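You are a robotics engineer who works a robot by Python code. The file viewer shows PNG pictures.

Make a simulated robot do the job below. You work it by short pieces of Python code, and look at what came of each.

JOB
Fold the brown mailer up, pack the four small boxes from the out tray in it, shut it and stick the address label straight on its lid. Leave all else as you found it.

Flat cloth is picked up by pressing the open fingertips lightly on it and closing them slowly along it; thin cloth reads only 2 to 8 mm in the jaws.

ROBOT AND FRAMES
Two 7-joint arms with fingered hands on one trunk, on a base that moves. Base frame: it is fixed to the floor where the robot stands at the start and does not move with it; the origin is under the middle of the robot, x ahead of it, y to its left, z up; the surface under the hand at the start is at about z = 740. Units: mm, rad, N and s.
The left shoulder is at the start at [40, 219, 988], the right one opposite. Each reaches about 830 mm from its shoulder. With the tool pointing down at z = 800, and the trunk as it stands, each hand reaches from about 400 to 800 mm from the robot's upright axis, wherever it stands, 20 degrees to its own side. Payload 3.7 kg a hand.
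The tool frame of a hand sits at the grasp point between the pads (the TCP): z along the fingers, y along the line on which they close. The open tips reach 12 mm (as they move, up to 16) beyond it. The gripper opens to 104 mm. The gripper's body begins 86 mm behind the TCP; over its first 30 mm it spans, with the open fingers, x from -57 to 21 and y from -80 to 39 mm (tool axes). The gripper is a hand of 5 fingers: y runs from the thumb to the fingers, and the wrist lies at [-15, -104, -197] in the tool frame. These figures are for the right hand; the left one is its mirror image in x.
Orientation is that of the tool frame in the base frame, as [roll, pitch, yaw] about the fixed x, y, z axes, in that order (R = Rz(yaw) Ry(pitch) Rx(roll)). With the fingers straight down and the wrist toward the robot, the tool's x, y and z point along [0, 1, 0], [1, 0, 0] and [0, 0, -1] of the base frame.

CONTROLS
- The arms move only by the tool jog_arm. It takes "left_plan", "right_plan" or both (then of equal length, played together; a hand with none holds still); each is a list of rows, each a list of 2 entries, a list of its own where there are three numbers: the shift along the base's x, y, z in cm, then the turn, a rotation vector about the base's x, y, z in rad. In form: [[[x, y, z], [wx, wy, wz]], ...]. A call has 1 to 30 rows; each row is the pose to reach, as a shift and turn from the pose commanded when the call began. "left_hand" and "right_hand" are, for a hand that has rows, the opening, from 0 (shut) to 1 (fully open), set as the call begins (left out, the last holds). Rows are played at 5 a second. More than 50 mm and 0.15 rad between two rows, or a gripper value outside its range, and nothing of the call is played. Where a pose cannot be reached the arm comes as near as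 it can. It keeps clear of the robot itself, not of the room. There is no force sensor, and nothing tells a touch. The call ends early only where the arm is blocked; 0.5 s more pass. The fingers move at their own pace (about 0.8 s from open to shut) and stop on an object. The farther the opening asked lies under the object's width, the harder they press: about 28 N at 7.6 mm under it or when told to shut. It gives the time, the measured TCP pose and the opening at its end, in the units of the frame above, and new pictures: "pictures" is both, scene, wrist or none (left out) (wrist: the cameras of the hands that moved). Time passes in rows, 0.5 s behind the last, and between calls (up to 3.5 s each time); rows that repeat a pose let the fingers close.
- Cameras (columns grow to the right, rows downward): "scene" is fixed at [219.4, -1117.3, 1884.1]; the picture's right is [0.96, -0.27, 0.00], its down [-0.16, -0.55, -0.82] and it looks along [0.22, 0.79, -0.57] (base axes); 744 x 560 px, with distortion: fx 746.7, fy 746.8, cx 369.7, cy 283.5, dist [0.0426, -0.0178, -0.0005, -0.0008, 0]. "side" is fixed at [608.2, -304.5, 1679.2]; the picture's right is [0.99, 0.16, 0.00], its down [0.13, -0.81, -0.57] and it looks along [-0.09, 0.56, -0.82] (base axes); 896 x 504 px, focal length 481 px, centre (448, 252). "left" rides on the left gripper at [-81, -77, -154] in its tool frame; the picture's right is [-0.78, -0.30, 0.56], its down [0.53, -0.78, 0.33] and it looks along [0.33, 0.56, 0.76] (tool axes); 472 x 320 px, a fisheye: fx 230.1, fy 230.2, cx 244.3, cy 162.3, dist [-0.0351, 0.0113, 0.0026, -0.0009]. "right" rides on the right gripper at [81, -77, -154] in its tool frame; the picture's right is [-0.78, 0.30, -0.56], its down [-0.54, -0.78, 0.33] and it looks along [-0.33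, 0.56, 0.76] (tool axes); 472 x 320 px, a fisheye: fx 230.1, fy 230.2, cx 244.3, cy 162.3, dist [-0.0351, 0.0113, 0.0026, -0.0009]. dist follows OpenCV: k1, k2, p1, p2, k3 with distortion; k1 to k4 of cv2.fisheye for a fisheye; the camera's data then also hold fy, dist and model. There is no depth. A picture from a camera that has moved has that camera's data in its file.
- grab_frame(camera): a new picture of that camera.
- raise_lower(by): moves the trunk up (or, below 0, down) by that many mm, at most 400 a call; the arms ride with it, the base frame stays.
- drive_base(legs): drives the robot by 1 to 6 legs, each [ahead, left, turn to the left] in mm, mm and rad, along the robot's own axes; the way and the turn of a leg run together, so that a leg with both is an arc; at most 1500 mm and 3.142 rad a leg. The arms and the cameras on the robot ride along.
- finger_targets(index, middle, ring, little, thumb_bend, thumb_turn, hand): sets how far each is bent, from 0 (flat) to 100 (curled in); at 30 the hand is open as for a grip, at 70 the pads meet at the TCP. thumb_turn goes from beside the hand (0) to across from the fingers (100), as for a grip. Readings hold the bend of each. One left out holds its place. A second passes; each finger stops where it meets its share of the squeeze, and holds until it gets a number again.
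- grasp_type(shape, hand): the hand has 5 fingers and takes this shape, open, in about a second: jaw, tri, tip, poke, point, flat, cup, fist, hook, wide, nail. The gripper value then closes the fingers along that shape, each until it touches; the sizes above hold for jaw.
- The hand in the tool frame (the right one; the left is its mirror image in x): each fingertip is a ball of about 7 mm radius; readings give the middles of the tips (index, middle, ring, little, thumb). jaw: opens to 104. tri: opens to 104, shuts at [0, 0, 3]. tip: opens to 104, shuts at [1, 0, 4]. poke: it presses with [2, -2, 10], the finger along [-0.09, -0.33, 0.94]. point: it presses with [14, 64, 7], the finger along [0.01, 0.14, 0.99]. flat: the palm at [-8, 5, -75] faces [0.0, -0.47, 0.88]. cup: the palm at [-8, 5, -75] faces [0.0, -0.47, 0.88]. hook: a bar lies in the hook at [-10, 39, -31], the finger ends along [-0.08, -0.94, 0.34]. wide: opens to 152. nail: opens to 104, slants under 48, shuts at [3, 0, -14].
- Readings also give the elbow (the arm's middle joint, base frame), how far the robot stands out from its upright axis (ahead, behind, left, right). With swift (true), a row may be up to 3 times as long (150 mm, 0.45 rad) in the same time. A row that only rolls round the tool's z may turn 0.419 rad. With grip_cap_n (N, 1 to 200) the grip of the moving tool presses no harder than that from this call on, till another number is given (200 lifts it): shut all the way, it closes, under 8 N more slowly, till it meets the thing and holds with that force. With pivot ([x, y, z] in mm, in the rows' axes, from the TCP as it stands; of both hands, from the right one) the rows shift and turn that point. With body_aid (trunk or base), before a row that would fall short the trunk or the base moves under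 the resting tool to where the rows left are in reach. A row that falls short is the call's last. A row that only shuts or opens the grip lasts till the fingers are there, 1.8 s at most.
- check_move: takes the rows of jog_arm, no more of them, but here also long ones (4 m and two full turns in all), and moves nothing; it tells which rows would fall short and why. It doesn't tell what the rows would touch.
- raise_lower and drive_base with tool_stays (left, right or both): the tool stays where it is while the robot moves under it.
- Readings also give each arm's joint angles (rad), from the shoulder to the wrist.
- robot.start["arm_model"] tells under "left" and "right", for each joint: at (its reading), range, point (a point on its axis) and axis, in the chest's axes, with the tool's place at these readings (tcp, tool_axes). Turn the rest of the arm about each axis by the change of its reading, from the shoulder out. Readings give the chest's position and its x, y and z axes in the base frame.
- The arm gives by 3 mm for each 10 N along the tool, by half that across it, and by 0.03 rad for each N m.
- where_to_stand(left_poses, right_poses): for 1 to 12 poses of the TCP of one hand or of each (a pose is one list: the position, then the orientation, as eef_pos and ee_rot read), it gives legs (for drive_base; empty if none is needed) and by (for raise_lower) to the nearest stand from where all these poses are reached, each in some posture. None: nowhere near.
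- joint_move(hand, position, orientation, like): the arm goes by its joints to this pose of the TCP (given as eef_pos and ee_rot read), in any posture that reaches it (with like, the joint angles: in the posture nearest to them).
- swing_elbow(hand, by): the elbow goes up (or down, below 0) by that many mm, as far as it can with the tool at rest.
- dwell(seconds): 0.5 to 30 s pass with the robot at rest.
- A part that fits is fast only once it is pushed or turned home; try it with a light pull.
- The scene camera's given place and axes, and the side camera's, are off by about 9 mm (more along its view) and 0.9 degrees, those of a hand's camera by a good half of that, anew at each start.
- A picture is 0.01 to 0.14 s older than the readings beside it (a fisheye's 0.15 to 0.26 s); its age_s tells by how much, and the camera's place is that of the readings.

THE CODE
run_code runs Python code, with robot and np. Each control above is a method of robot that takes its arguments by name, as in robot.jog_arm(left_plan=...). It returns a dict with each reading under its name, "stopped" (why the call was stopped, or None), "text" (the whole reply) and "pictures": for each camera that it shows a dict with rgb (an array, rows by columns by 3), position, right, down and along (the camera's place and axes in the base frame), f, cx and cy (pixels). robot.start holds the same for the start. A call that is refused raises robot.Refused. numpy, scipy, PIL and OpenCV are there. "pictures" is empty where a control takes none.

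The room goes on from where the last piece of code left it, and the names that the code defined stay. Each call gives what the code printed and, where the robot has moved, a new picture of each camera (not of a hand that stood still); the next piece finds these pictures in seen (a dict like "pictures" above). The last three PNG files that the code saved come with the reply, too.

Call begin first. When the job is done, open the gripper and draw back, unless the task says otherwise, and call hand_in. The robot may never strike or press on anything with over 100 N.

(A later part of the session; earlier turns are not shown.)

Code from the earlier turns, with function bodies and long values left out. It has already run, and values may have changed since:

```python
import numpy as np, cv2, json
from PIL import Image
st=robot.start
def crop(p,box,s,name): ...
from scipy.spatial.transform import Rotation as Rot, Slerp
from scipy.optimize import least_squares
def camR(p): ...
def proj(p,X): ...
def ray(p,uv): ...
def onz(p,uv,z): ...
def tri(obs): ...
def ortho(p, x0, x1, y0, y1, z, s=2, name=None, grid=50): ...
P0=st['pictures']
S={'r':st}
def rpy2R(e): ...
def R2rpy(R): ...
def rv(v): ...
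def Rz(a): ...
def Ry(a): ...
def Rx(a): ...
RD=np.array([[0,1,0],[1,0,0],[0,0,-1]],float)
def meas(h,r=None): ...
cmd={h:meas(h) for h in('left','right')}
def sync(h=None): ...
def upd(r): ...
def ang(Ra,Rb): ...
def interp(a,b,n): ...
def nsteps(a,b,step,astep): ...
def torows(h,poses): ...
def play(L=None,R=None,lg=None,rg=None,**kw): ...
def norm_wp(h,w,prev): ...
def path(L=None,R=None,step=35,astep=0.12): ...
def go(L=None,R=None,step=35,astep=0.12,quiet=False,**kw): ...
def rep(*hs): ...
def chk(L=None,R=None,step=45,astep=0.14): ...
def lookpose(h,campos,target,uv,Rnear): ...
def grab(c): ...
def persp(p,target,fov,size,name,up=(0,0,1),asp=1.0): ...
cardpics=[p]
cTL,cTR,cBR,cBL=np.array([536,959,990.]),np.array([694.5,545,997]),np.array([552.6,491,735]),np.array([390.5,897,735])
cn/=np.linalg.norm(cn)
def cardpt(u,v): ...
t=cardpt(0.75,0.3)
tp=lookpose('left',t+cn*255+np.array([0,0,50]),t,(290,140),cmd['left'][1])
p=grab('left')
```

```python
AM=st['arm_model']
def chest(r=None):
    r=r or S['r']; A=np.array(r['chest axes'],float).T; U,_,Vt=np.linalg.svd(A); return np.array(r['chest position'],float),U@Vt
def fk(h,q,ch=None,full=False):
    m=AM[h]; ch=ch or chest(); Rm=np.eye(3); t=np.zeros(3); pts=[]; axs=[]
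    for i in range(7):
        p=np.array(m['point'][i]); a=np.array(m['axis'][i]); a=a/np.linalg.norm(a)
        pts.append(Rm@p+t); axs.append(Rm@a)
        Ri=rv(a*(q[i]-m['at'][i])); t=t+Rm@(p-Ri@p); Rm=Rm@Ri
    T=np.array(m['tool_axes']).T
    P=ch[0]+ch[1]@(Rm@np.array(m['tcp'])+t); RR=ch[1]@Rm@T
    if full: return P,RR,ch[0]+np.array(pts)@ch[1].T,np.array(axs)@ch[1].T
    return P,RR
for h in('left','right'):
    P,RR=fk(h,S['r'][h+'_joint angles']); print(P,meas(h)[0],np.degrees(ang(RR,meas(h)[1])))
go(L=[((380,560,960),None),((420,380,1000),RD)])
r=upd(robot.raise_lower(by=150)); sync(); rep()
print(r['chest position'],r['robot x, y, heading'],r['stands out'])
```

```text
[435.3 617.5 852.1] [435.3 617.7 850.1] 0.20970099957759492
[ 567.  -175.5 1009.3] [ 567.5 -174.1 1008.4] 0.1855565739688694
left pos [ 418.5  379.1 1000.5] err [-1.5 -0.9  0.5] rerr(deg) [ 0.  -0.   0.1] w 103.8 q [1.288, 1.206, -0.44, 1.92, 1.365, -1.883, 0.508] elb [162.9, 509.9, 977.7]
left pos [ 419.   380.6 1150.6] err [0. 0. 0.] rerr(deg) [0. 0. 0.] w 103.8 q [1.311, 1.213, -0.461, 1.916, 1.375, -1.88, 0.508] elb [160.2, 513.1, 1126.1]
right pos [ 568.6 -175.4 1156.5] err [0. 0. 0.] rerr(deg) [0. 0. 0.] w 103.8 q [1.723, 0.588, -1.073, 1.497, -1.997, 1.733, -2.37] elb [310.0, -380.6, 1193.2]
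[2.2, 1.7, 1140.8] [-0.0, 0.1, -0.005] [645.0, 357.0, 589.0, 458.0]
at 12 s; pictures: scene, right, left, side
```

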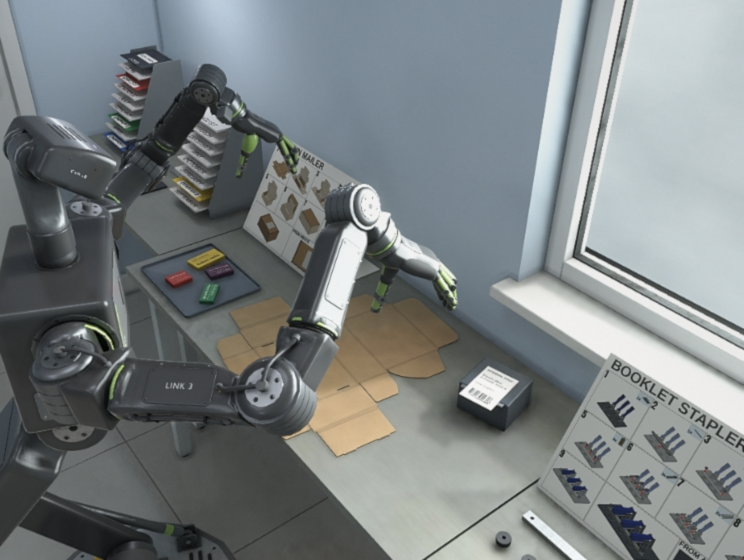

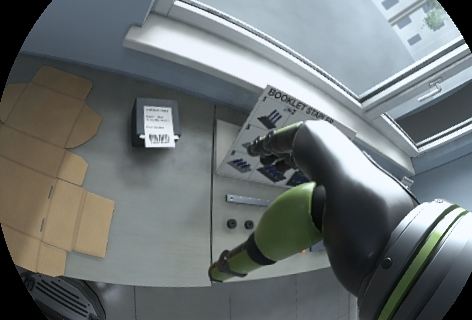

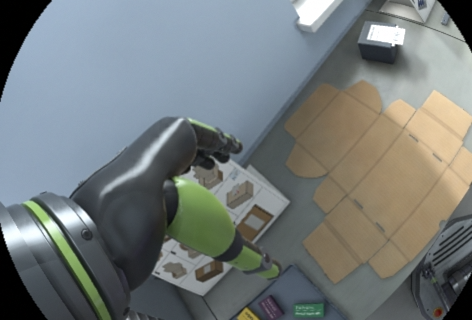

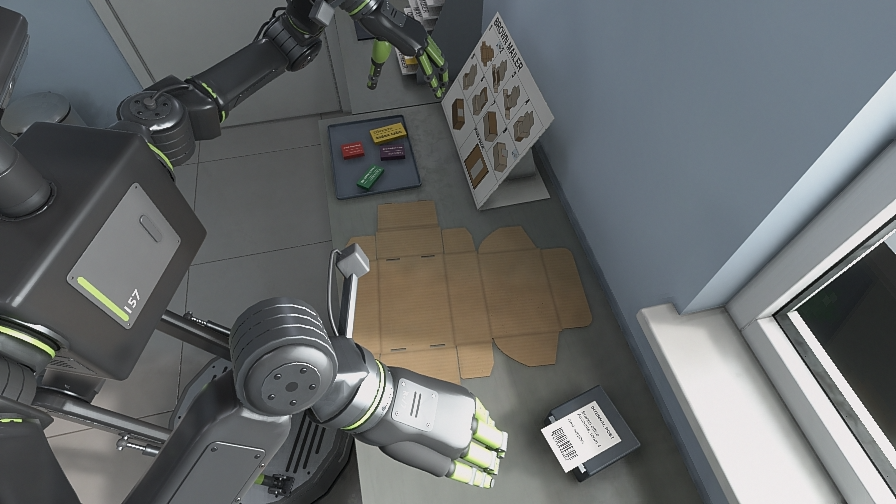

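```python
r=upd(robot.drive_base(legs=[[-90,43,0],[0,0,0.272]])); sync(); rep()
print(r['chest position'],r['chest axes'],r['robot x, y, heading'],r['stands out'])
RB=Rz(15.5)
c0=np.array([r['chest position'][0],r['chest position'][1],0])
tp=c0+RB@np.array([470,-330,1100.])
try:
    r=upd(robot.joint_move(hand='right',position=tp.tolist(),orientation=R2rpy(RB@RD).tolist(),like=[1.3,1.1,-0.5,1.9,1.3,-1.8,0.5])); sync(); rep()
except robot.Refused as e: print(e)
```

```text
left pos [ 210.3  522.6 1151.1] err [0. 0. 0.] rerr(deg) [0. 0. 0.] w 103.8 q [1.312, 1.211, -0.459, 1.916, 1.375, -1.881, 0.51] elb [-72.3, 582.2, 1130.6]
right pos [ 505.5   29.3 1157. ] err [0. 0. 0.] rerr(deg) [0. 0. 0.] w 103.4 q [1.724, 0.588, -1.073, 1.497, -1.995, 1.733, -2.37] elb [313.2, -240.1, 1189.8]
[-87.3, 44.6, 1139.9] [[0.9621, 0.2729, -0.0017], [-0.2729, 0.9621, -0.0008], [0.0014, 0.0013, 1.0]] [-85.6, 42.4, 0.274] [644.0, 358.0, 588.0, 458.0]
left pos [ 209.6  522.  1152.5] err [0. 0. 0.] rerr(deg) [0. 0. 0.] w 103.8 q [1.33, 1.21, -0.475, 1.909, 1.375, -1.883, 0.508] elb [-72.7, 579.2, 1129.3]
right pos [ 453.9 -148.2 1101.1] err [0. 0. 0.] rerr(deg) [0. 0. 0.] w 103.4 q [1.339, 1.122, -0.709, 1.918, 1.257, -1.719, 0.625] elb [228.8, -384.8, 1121.1]
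at 21 s; pictures: scene, right, left, side
```

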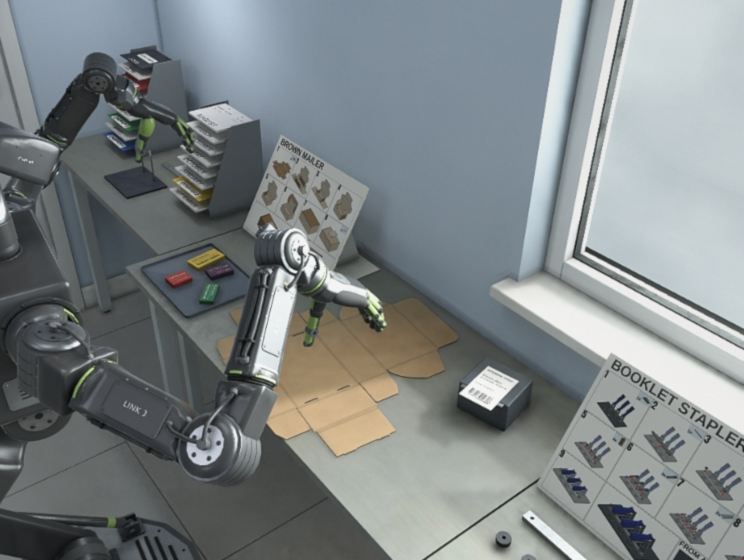

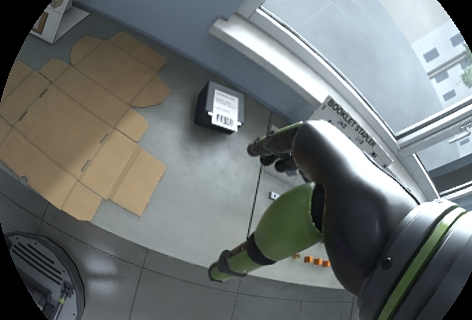

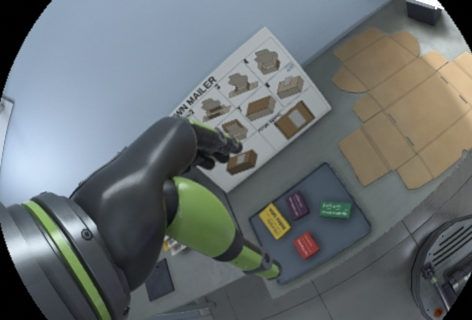

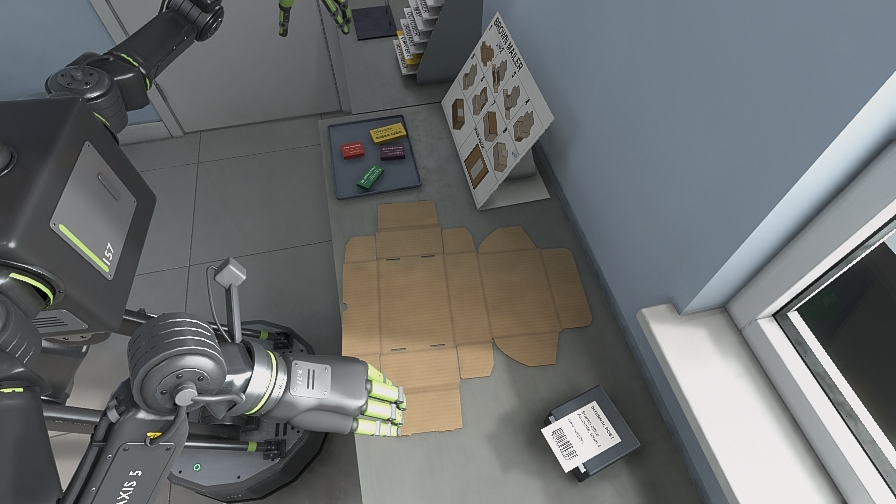

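```python
OW=np.array([440,190,0.]); RW=Rz(15.5)
def toW(p): return (np.array(p,float)-OW)@RW
def toB(p): return np.array(p,float)@RW.T+OW
def meas(h,r=None):
    r=r or S['r']; return toW(r[h+'_eef_pos']),RW.T@rpy2R(r[h+'_ee_rot'])
def torows(h,poses):
    p0,R0=cmd[h]
    return [[(RW@(p-p0)/10).tolist(),(RW@Rot.from_matrix(R@R0.T).as_rotvec()).tolist()] for p,R in poses]
def chest(r=None):
    r=r or S['r']; A=np.array(r['chest axes'],float).T; U,_,Vt=np.linalg.svd(A); return toW(r['chest position']),RW.T@U@Vt
def picW(p):
    q=dict(p); q['position']=toW(p['position'])
    for k in('right','down','along'): q[k]=np.array(p[k])@RW
    return q
def rep(*hs):
    r=S['r']
    for h in hs or('left','right'):
        p,Rm=meas(h)
        print(h,'pos',p,'err',p-cmd[h][0],'rerr',np.degrees(Rot.from_matrix(Rm@cmd[h][1].T).as_rotvec()),'w',r[h+'_grip_width'],'q',np.round(r[h+'_joint angles'],2).tolist(),'elb',np.round(toW(r[h+'_elbow'])))
def grabraw(c): return picW(robot.grab_frame(camera=c)['pictures'][c])
sync(); print(chest())
cal=[]
def calshot(hs):
    upd(robot.dwell(seconds=0.7))
    d={'r':S['r']}
    for c in list(hs)+['side','scene']: d[c]=grabraw(c)
    cal.append(d); return d
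def mir(w):
    M=np.diag([1,-1,1.]); return (M@np.array(w[0],float), M@w[1]@np.diag([-1,1,1.]))
go(L=[((-40,300,1000),RD)],R=[((-40,-300,1000),RD)]); calshot(['left','right'])
for w in [((0,190,900),RD),((60,170,850),Rz(-30)@RD),((-60,150,860),Ry(-25)@RD),((100,150,900),Rz(-10)@Rx(25)@RD)]:
    go(L=[w],R=[mir(w)]); calshot(['left','right'])
def mosaic(ims,cols,name):
    ims=[Image.fromarray(i) if isinstance(i,np.ndarray) else i for i in ims]
    w=max(i.width for i in ims); h=max(i.height for i in ims); rows=(len(ims)+cols-1)//cols
    M=Image.new('RGB',(w*cols,h*rows))
    for k,i in enumerate(ims): M.paste(i,((k%cols)*w,(k//cols)*h))
    M.save(name)
mosaic([d[h]['rgb'] for d in cal for h in('left','right')],2,'a.png')
```

```text
(array([-547.6,   -0.4, 1139. ]), array([[ 1., -0.,  0.],
       [ 0.,  1.,  0.],
       [-0., -0.,  1.]]))
left pos [-39.4 300.5 996.8] err [ 0.6  0.5 -3.2] rerr [-0.1  0.1 -0.2] w 103.8 q [1.06, 1.02, -0.72, 1.92, 1.02, -1.54, 0.66] elb [-350.  487. 1069.]
right pos [ -36.6 -298.5  998.5] err [ 3.4  1.5 -1.5] rerr [ 0.1 -0.   0.3] w 103.4 q [1.13, 1.07, -0.81, 1.93, 1.06, -1.49, 0.69] elb [-351. -490. 1083.]
left pos [ -1.7 191.7 898.6] err [-1.7  1.7 -1.4] rerr [-0.1  0.1 -0.2] w 103.8 q [0.98, 0.7, -0.91, 1.83, 0.69, -1.48, 0.84] elb [-299.  414. 1007.]
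right pos [   0.8 -190.5  897.8] err [ 0.8 -0.5 -2.2] rerr [ 0.1 -0.   0.3] w 103.4 q [1.04, 0.75, -1.01, 1.83, 0.74, -1.42, 0.89] elb [-291. -421. 1026.]
left pos [ 61.7 172.  849.7] err [ 1.7  2.  -0.3] rerr [-0.5 -0.1  0.1] w 103.8 q [1.01, 0.6, -0.94, 1.39, 1.02, -1.1, 0.08] elb [-275.  387. 1005.]
right pos [  62.  -170.1  848. ] err [ 2.  -0.1 -2. ] rerr [ 0.1 -0.2  0.3] w 103.4 q [1.06, 0.64, -1.03, 1.41, 1.06, -1.05, 0.12] elb [-273. -393. 1020.]
left pos [-61.5 151.8 859.4] err [-1.5  1.8 -0.6] rerr [-0.1 -0.3  0.3] w 103.8 q [0.51, 0.72, -0.91, 2.2, -0.09, -1.32, 1.11] elb [-381.  414.  930.]
right pos [ -61.3 -150.1  858.9] err [-1.3 -0.1 -1.1] rerr [ 0.1 -0.2  0. ] w 103.4 q [0.58, 0.76, -1.0, 2.21, -0.09, -1.33, 1.19] elb [-368. -425.  945.]
left pos [ 99.9 150.6 897.6] err [-0.1  0.6 -2.4] rerr [ 0.1 -0.2  0.1] w 103.8 q [1.13, 0.29, -1.01, 1.3, 0.35, -1.48, 0.43] elb [-227.  293. 1019.]
right pos [  99.2 -148.5  898.6] err [-0.8  1.5 -1.4] rerr [0.2 0.3 0.2] w 103.4 q [1.16, 0.33, -1.07, 1.32, 0.41, -1.48, 0.47] elb [-220. -305. 1029.]
at 34 s; pictures: scene, right, left, side, a.png
```

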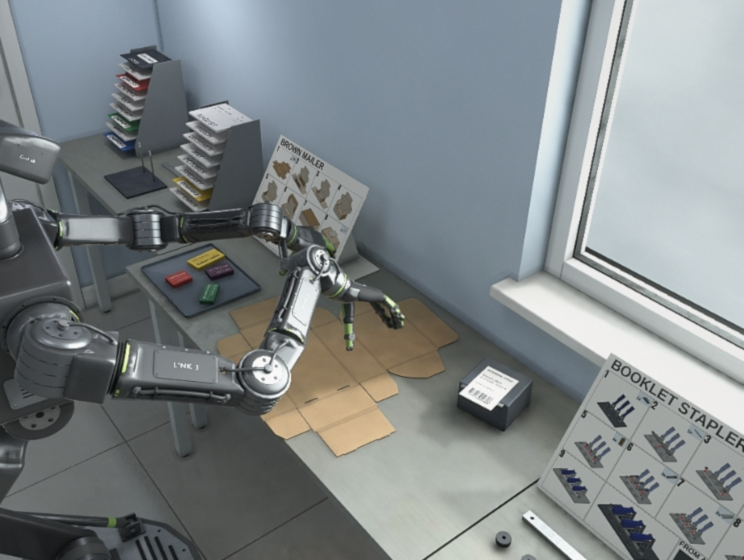

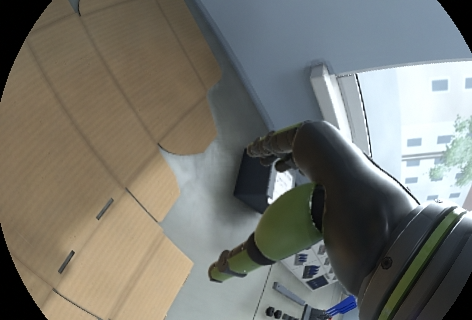

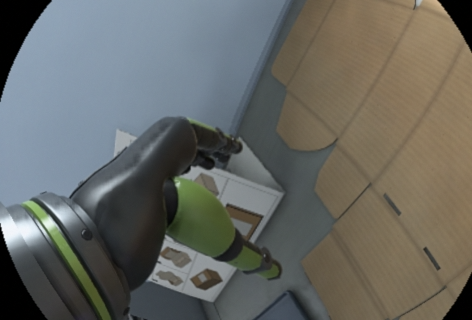

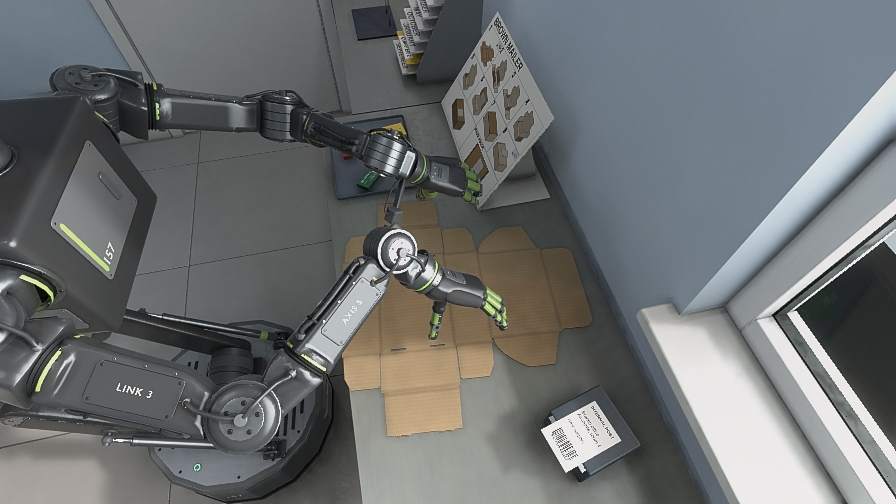

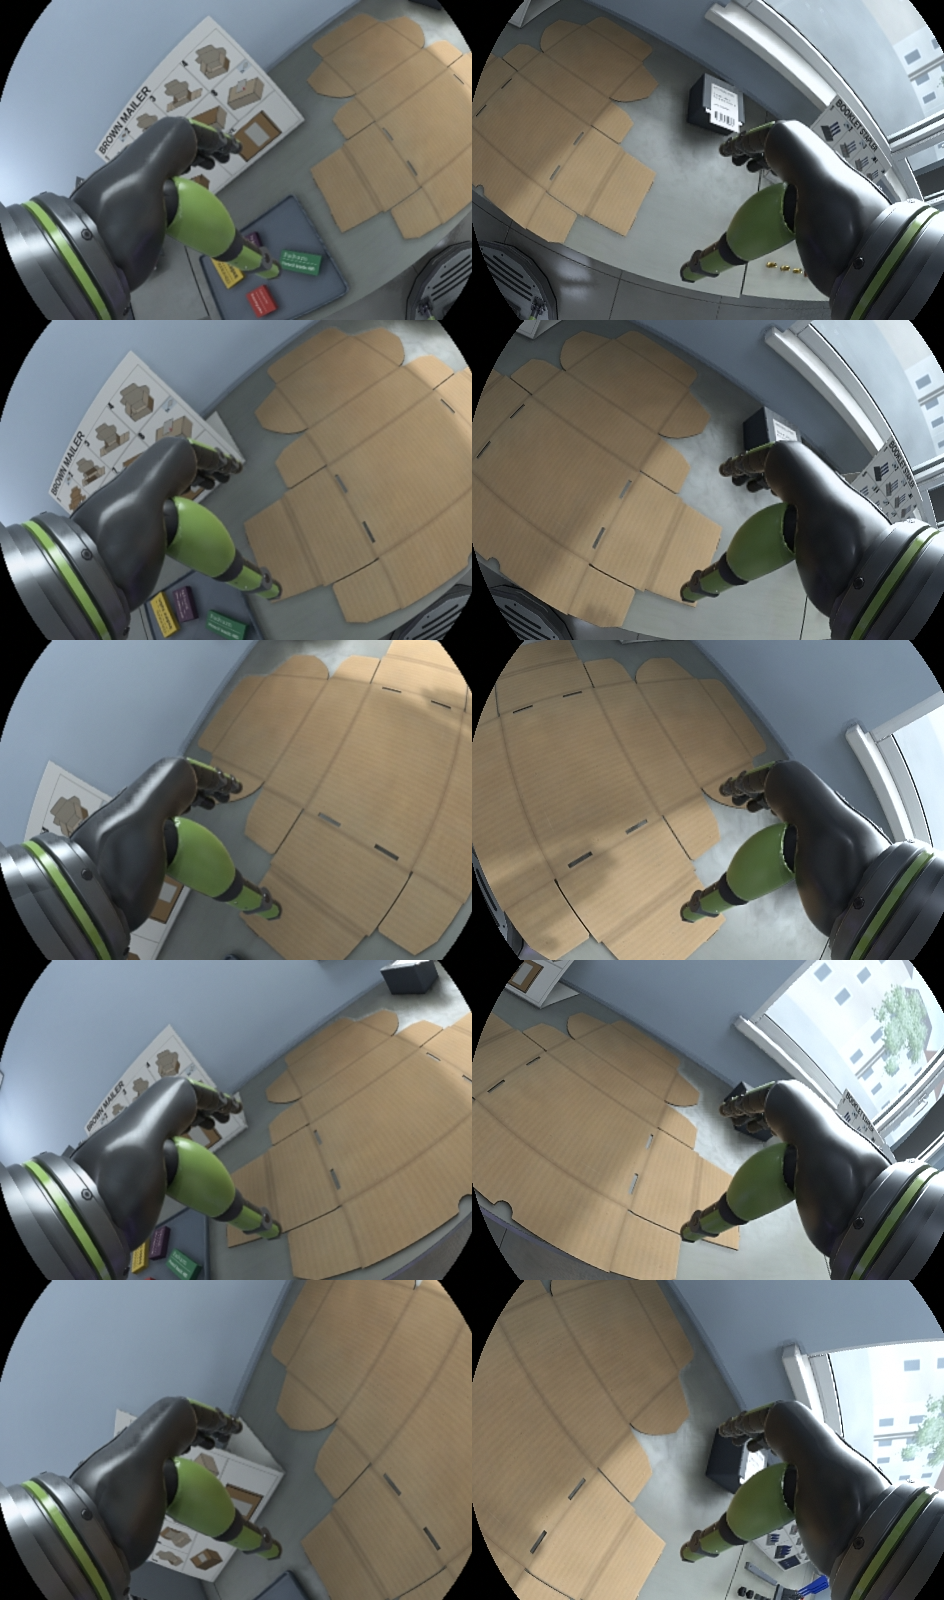

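```python
go(L=[((-40,330,1020),RD)],R=[((-100,-420,1020),RD)]); d=calshot(['left','right'])
def grabavg(c,n=4):
    ps=[grabraw(c) for _ in range(n)]; q=ps[0]; q['rgb']=np.mean([p['rgb'] for p in ps],0).round().astype(np.uint8); return q
side0=grabavg('side',6); scene0=grabavg('scene',6)
ortho(side0,-200,420,-320,320,736,2,'a.png')
ortho(cal[1]['right'],-200,420,-320,320,736,2,'b.png')
ortho(cal[1]['left'],-200,420,-320,320,736,2,'c.png')
```

```text
left pos [ -41.3  331.  1018.3] err [-1.3  1.  -1.7] rerr [ 0.4  0.1 -0. ] w 103.8 q [0.94, 0.95, -0.44, 1.88, 0.98, -1.67, 0.5] elb [-346.  473. 1044.]
right pos [-100.2 -421.1 1021.6] err [-0.2 -1.1  1.6] rerr [ 0.2 -0.1  0.3] w 103.4 q [0.78, 1.48, -0.47, 1.94, 1.36, -1.29, 0.42] elb [-466. -534. 1128.]
at 38 s; pictures: scene, right, left, side, a.png, b.png, c.png
```

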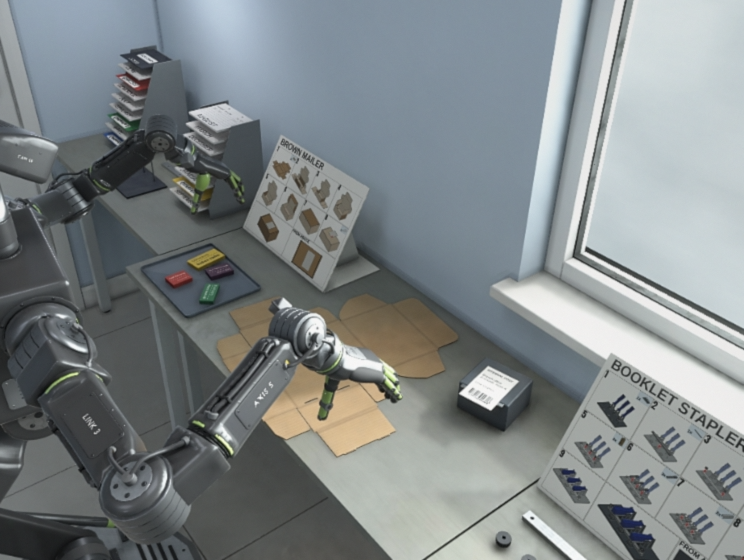

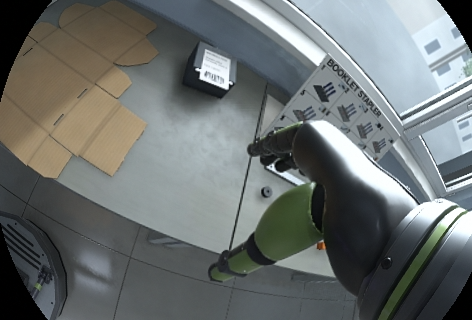

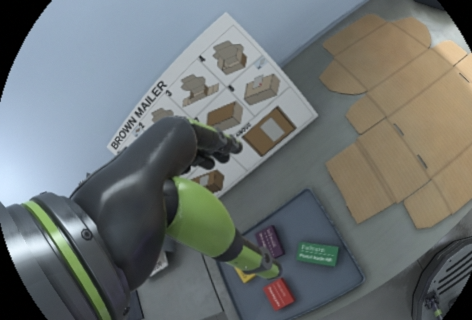

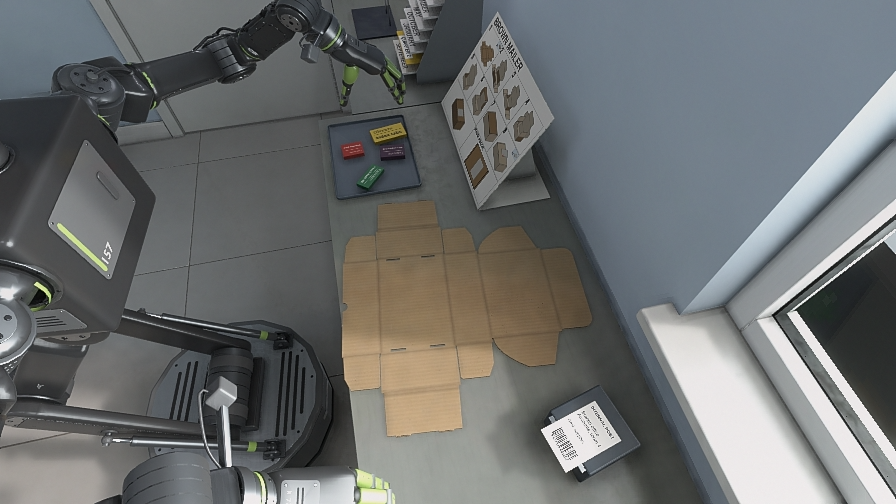

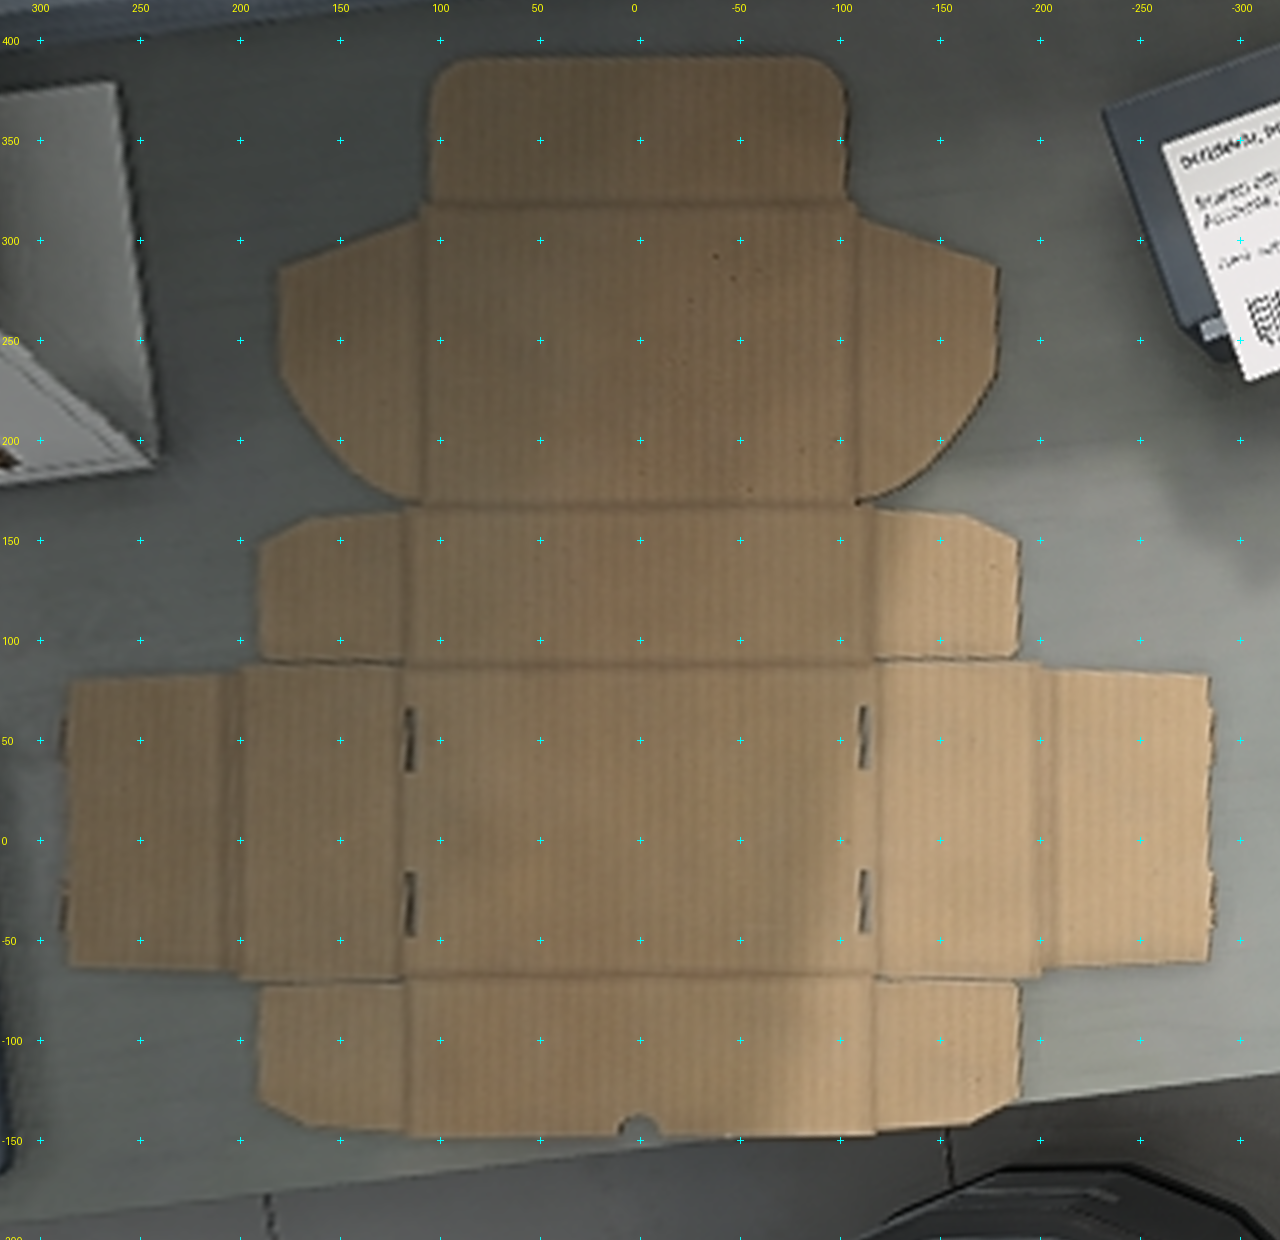

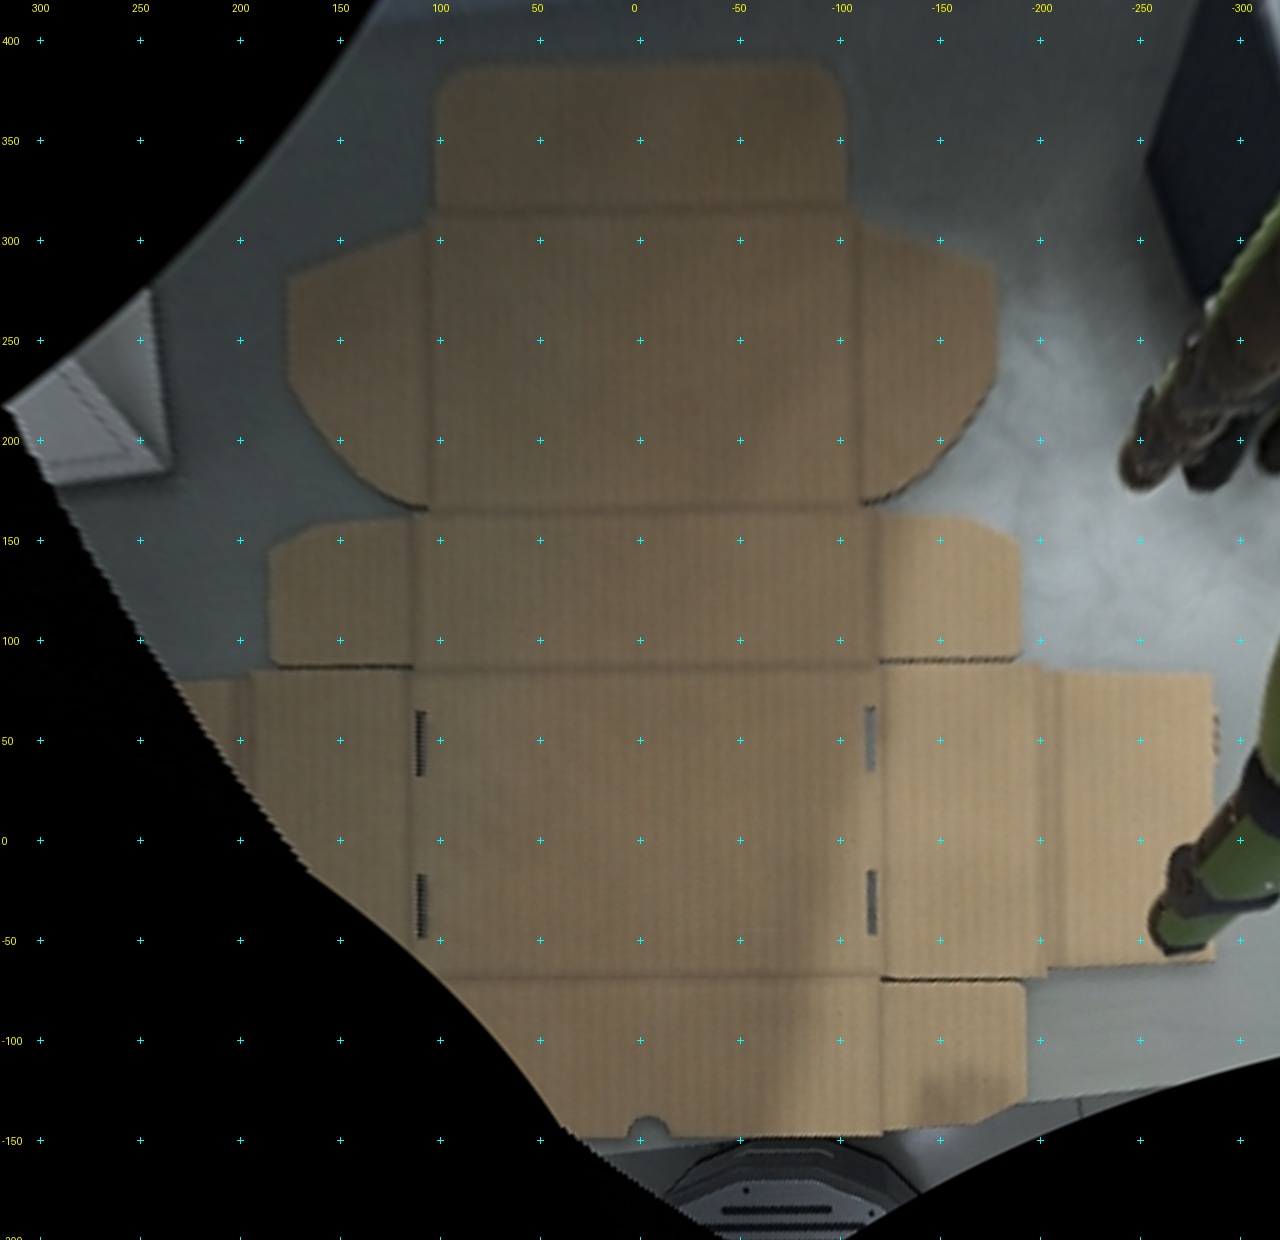

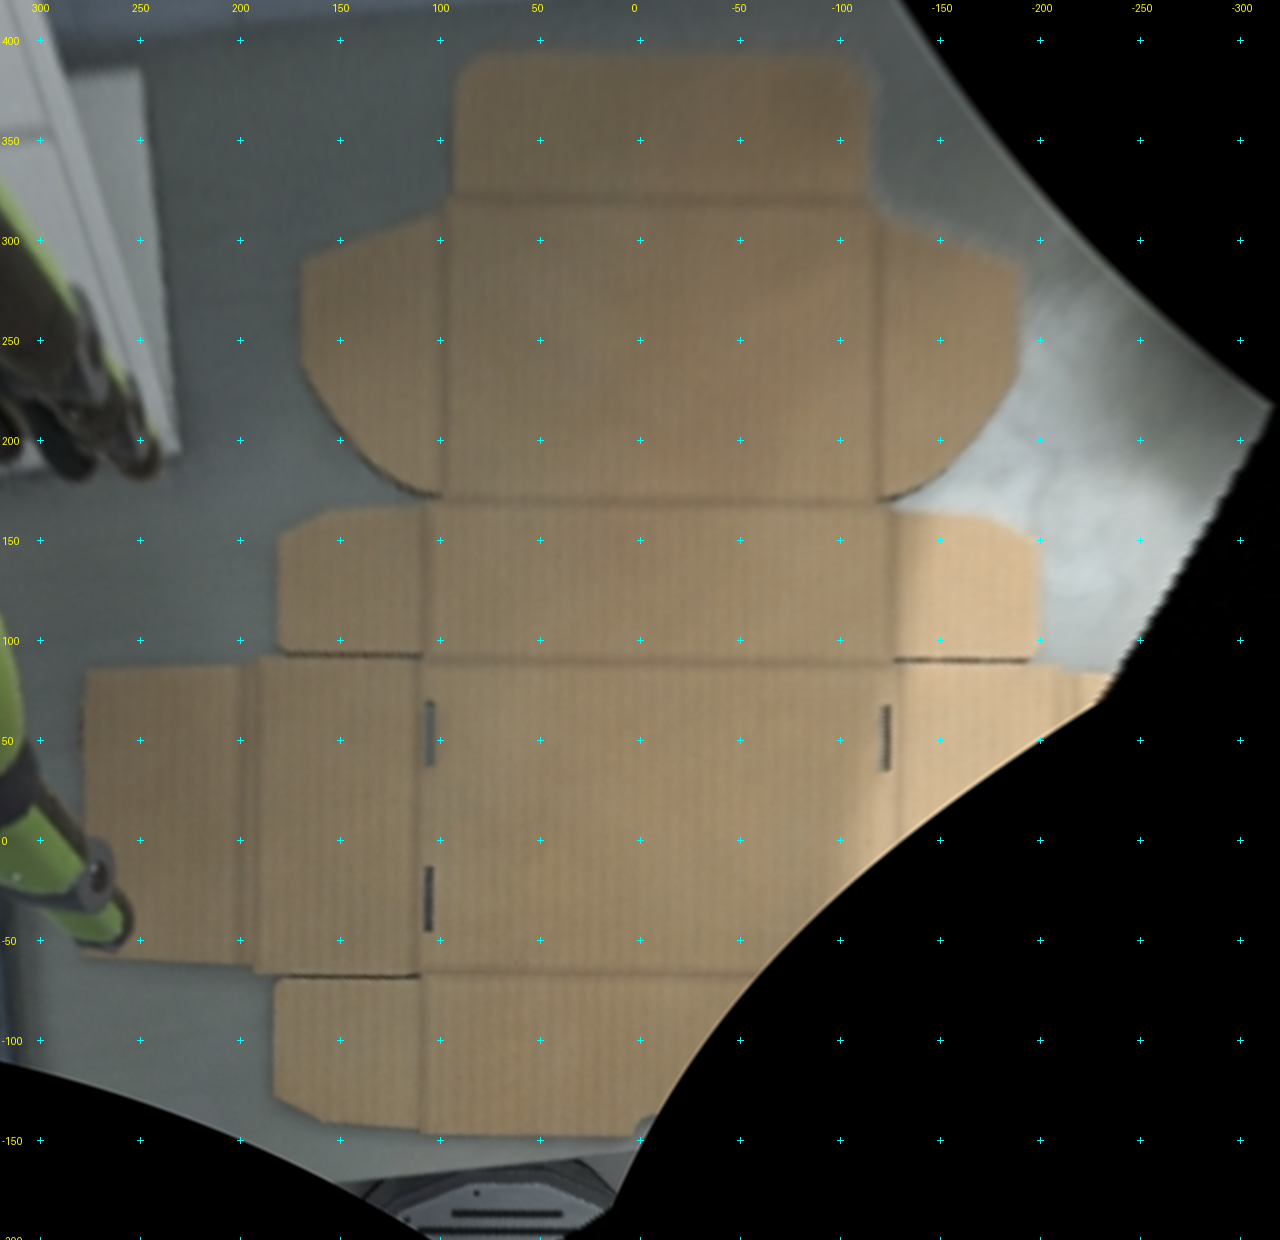

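```python
feats=np.array([(51,115),(-32,115),(52,-112),(-31,-112),(89,122),(89,-122),(-69,122),(-69,-122),(168,116),(168,-116),(286,181),(287,-179),(316,107),(316,-106),(80,286),(-63,286),(82,-285),(-61,-284),(-131,191),(148,191),(150,-190),(89,196),(89,-196),(-69,196),(-68,-196),(385,98),(385,-97),(-140,0)],float)
def patch(p,c,hw,z,s=2):
    g=np.arange(-hw*s,hw*s+1)/s; X,Y=np.meshgrid(c[0]+g,c[1]+g,indexing='ij')
    uv=proj(p,np.c_[X.ravel(),Y.ravel(),np.full(X.size,z)]).reshape(*X.shape,2).astype(np.float32)
    im=cv2.remap(p['rgb'].astype(np.float32),uv[...,0],uv[...,1],cv2.INTER_LINEAR)
    return cv2.GaussianBlur((im[...,0]-im[...,2]),(0,0),1.5),(im.sum(2)<8).mean()
def match(p,ref,c,z,sr=14,hw=20):
    T,_=patch(ref,c,hw,z); I,bad=patch(p,c,hw+sr,z)
    if bad>0.12: return None
    M=cv2.matchTemplate(I,T,cv2.TM_CCOEFF_NORMED); i,j=np.unravel_index(M.argmax(),M.shape)
    if min(i,j)==0 or max(i,j)==M.shape[0]-1: return None
    di=0.5*(M[i-1,j]-M[i+1,j])/(M[i-1,j]-2*M[i,j]+M[i+1,j]); dj=0.5*(M[i,j-1]-M[i,j+1])/(M[i,j-1]-2*M[i,j]+M[i,j+1])
    return np.array([c[0]+(i+di)/2-sr,c[1]+(j+dj)/2-sr,z]),M.max()
views=[(h,d[h]) for d in cal for h in('left','right')]+[('left',picW(P0['left'])),('right',picW(P0['right'])),('left',picW(cardpics[2]))]
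views+=[('side',side0),('scene',scene0),('scene',picW(P0['scene']))]
CORR={c:np.zeros(6) for c in('left','right','side','scene')}
def corr(c,p,x=None):
    x=CORR[c] if x is None else x; Rc=camR(p); q=dict(p)
    q['position']=p['position']+x[:3]@Rc; q['right'],q['down'],q['along']=rv(np.radians(x[3:6]))@Rc; return q
def collect(z,sr):
    obs=[]
    for vi,(c,p) in enumerate(views):
        pc=corr(c,p)
        for fi,f in enumerate(feats):
            m=match(pc,corr('side',side0),f,z,sr if c!='scene' else sr+10)
            if m is not None and m[1]>0.8: obs.append((vi,fi,proj(pc,m[0])[0]))
    return obs
obs=collect(736,14); print(len(obs),np.bincount([o[0] for o in obs]))
names=['left','right','side','scene']; nv=len(views); nf=len(feats)
def unpack(x): return {c:x[6*i:6*i+6] for i,c in enumerate(names)},x[24],x[25:25+2*nf].reshape(-1,2),x[25+2*nf:].reshape(-1,6)
extra=[]
def res(x):
    C,z,F,V=unpack(x); out=[]
    for vi,(c,p) in enumerate(views):
        o=[k for k in obs if k[0]==vi]
        if not o: continue
        pc=corr(c,p,C[c]+(V[vi] if c in('left','right') else 0)); idx=[k[1] for k in o]
        e=(proj(pc,np.c_[F[idx],np.full(len(idx),z)])-np.array([k[2] for k in o])).ravel()/0.4
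        out.append(e/(1+e**2/4)**0.35)
    for c in names: out.append(C[c]/(np.array([3,3,3,.35,.35,.35]) if c in('left','right') else np.array([5,5,8,.6,.6,.6])))
    out.append((V/np.array([.8,.8,.8,.12,.12,.12])).ravel()); out.append(((F-feats)/100).ravel())
    for c,p,uv,X,sg in extra: out.append((proj(corr(c,p,C[c]),X)[0]-uv)/sg)
    return np.concatenate(out)
x0=np.r_[np.zeros(24),736,feats.ravel(),np.zeros(6*nv)]
sol=least_squares(res,x0); C,z,F,V=unpack(sol.x)
print(z,sol.cost,{c:np.round(v,2).tolist() for c,v in C.items()}); print(F.T)
cov=np.linalg.inv(sol.jac.T@sol.jac); print(np.sqrt(np.diag(cov))[:27])
```

```text
329 [22 21 21 22 20 21 20 20 10 11 21 17 21 14  3 28 17 20]
741.7325053526515 132.62318284798877 {'left': [-1.23, 1.23, -0.59, 0.12, 0.23, 0.34], 'right': [2.82, -1.86, -1.71, 0.12, -0.03, -0.37], 'side': [-5.47, -4.42, 4.06, 0.32, -0.34, 0.04], 'scene': [-0.39, 1.18, 1.25, -0.1, -0.55, 0.92]}
[[  52.3  -30.2   52.2  -30.    89.8   89.1  -66.5  -67.6  167.9  167.3  285.2  285.8  314.3  314.3   81.8  -60.1   81.9  -60.4 -127.5  148.5  149.6   90.4
    89.   -66.5  -67.   383.3  382.9 -137.1]
 [ 108.6  108.5 -115.2 -115.2  114.7 -124.8  115.1 -124.8  109.7 -119.1  173.7 -181.3  100.9 -108.6  277.3  276.9 -286.3 -285.2  183.2  183.6 -192.3  188.4
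  -198.1  188.4 -198.1   91.6 -100.1   -4.8]]
[1.1 1.  1.1 0.1 0.1 0.1 1.1 1.  1.1 0.1 0.1 0.1 2.7 2.9 2.2 0.1 0.1 0.1 3.  2.7 3.4 0.1 0.1 0.1 1.  1.  1. ]
at 38 s; pictures: none, as the robot has not moved
```

```python
CORR.update(C); ZB=z
def grab(c): return corr(c,grabraw(c))
def sn(c): return corr(c,picW(seen[c]))
s0=corr('side',side0)
def prof(p,a,b,wid,z=ZB,s=4):
    a=np.array(a,float); b=np.array(b,float); L=np.linalg.norm(b-a); d=(b-a)/L; n=np.array([-d[1],d[0]])
    t=np.arange(0,L,1/s); w=np.linspace(-wid/2,wid/2,41); Pp=a+t[:,None,None]*d+w[None,:,None]*n
    uv=proj(p,np.c_[Pp.reshape(-1,2),np.full(Pp.size//2,z)]).reshape(len(t),41,2).astype(np.float32)
    return a+t[:,None]*d,cv2.remap(p['rgb'].astype(np.float32),uv[...,0],uv[...,1],cv2.INTER_CUBIC).mean(1)
from scipy.signal import find_peaks
from scipy.ndimage import gaussian_filter1d as g1
def lines(p,a,b,wid,ax):
    X,I=prof(p,a,b,wid); g=np.log(I.sum(1)+1); dd=g1(g,24)-g1(g,4); pk,_=find_peaks(dd,height=0.015)
    ch=(I[:,0]-I[:,2])/(I.sum(1)+1); e=np.abs(g1(ch,3,order=1)); pe,_=find_peaks(e,height=0.004)
    print('creases',X[pk,ax],'edges',X[pe,ax])
lines(s0,(-170,50),(410,50),50,0); lines(s0,(-170,-50),(410,-50),50,0)
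for x,w in[(11,40),(125,40),(-100,40),(258,40),(345,30),(52,20)]: print(x,end=' '); lines(s0,(x,-305),(x,300),w,1)
ortho(corr('left',cal[2]['left']),-170,200,40,300,ZB,4,'a.png',grid=20)
crop(side0,(320,105,440,210),9,'b.png')
```

```text
creases [-160.2 -147.   -65.2   88.   166.5  316.2  391.5] edges [-146.2  390.8]
creases [-148.2  -65.2   88.2  167.2  316.5  391.8] edges [-147.2  391.5]
11 creases [-286.2 -208.5 -201.2 -122.5 -100.2  -92.5  -85.   -77.5  -31.2  -23.8   30.    76.    91.2  114.2  192.5  200.2  218.2  278.5] edges [-286.5]
125 creases [-192.2 -118.8  -46.    -7.8   30.8   46.   111.   165.8  186. ] edges [-192.8]
-100 creases [-192.5 -157.  -119.5  -74.8  -67.2  -59.5   25.    93.2  110.2  185.5] edges [-193.]
258 creases [-287.  -280.5 -265.  -181.8 -127.8 -111.2  -90.5  -82.8  -75.2  -67.5  -59.8  -44.5  -37.   -29.    70.5  102.5  155.   176.2  237.2  292.5] edges [-182.2]
345 creases [-296.  -290.8 -261.8 -243.2 -107.2  -79.   -63.8  -56.    13.2   20.5   28.5  102.   247.5] edges [-108.]
52 creases [-287.8 -209.  -200.8 -168.  -123.  -114.5  -84.8  -54.2  -23.2    7.   108.8  146.5  169.5  192.5  200.   233.5  241.2  264.2  279.8] edges [-288.5 -120.2 -114.8  280.5]
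at 38 s; pictures: a.png, b.png
```

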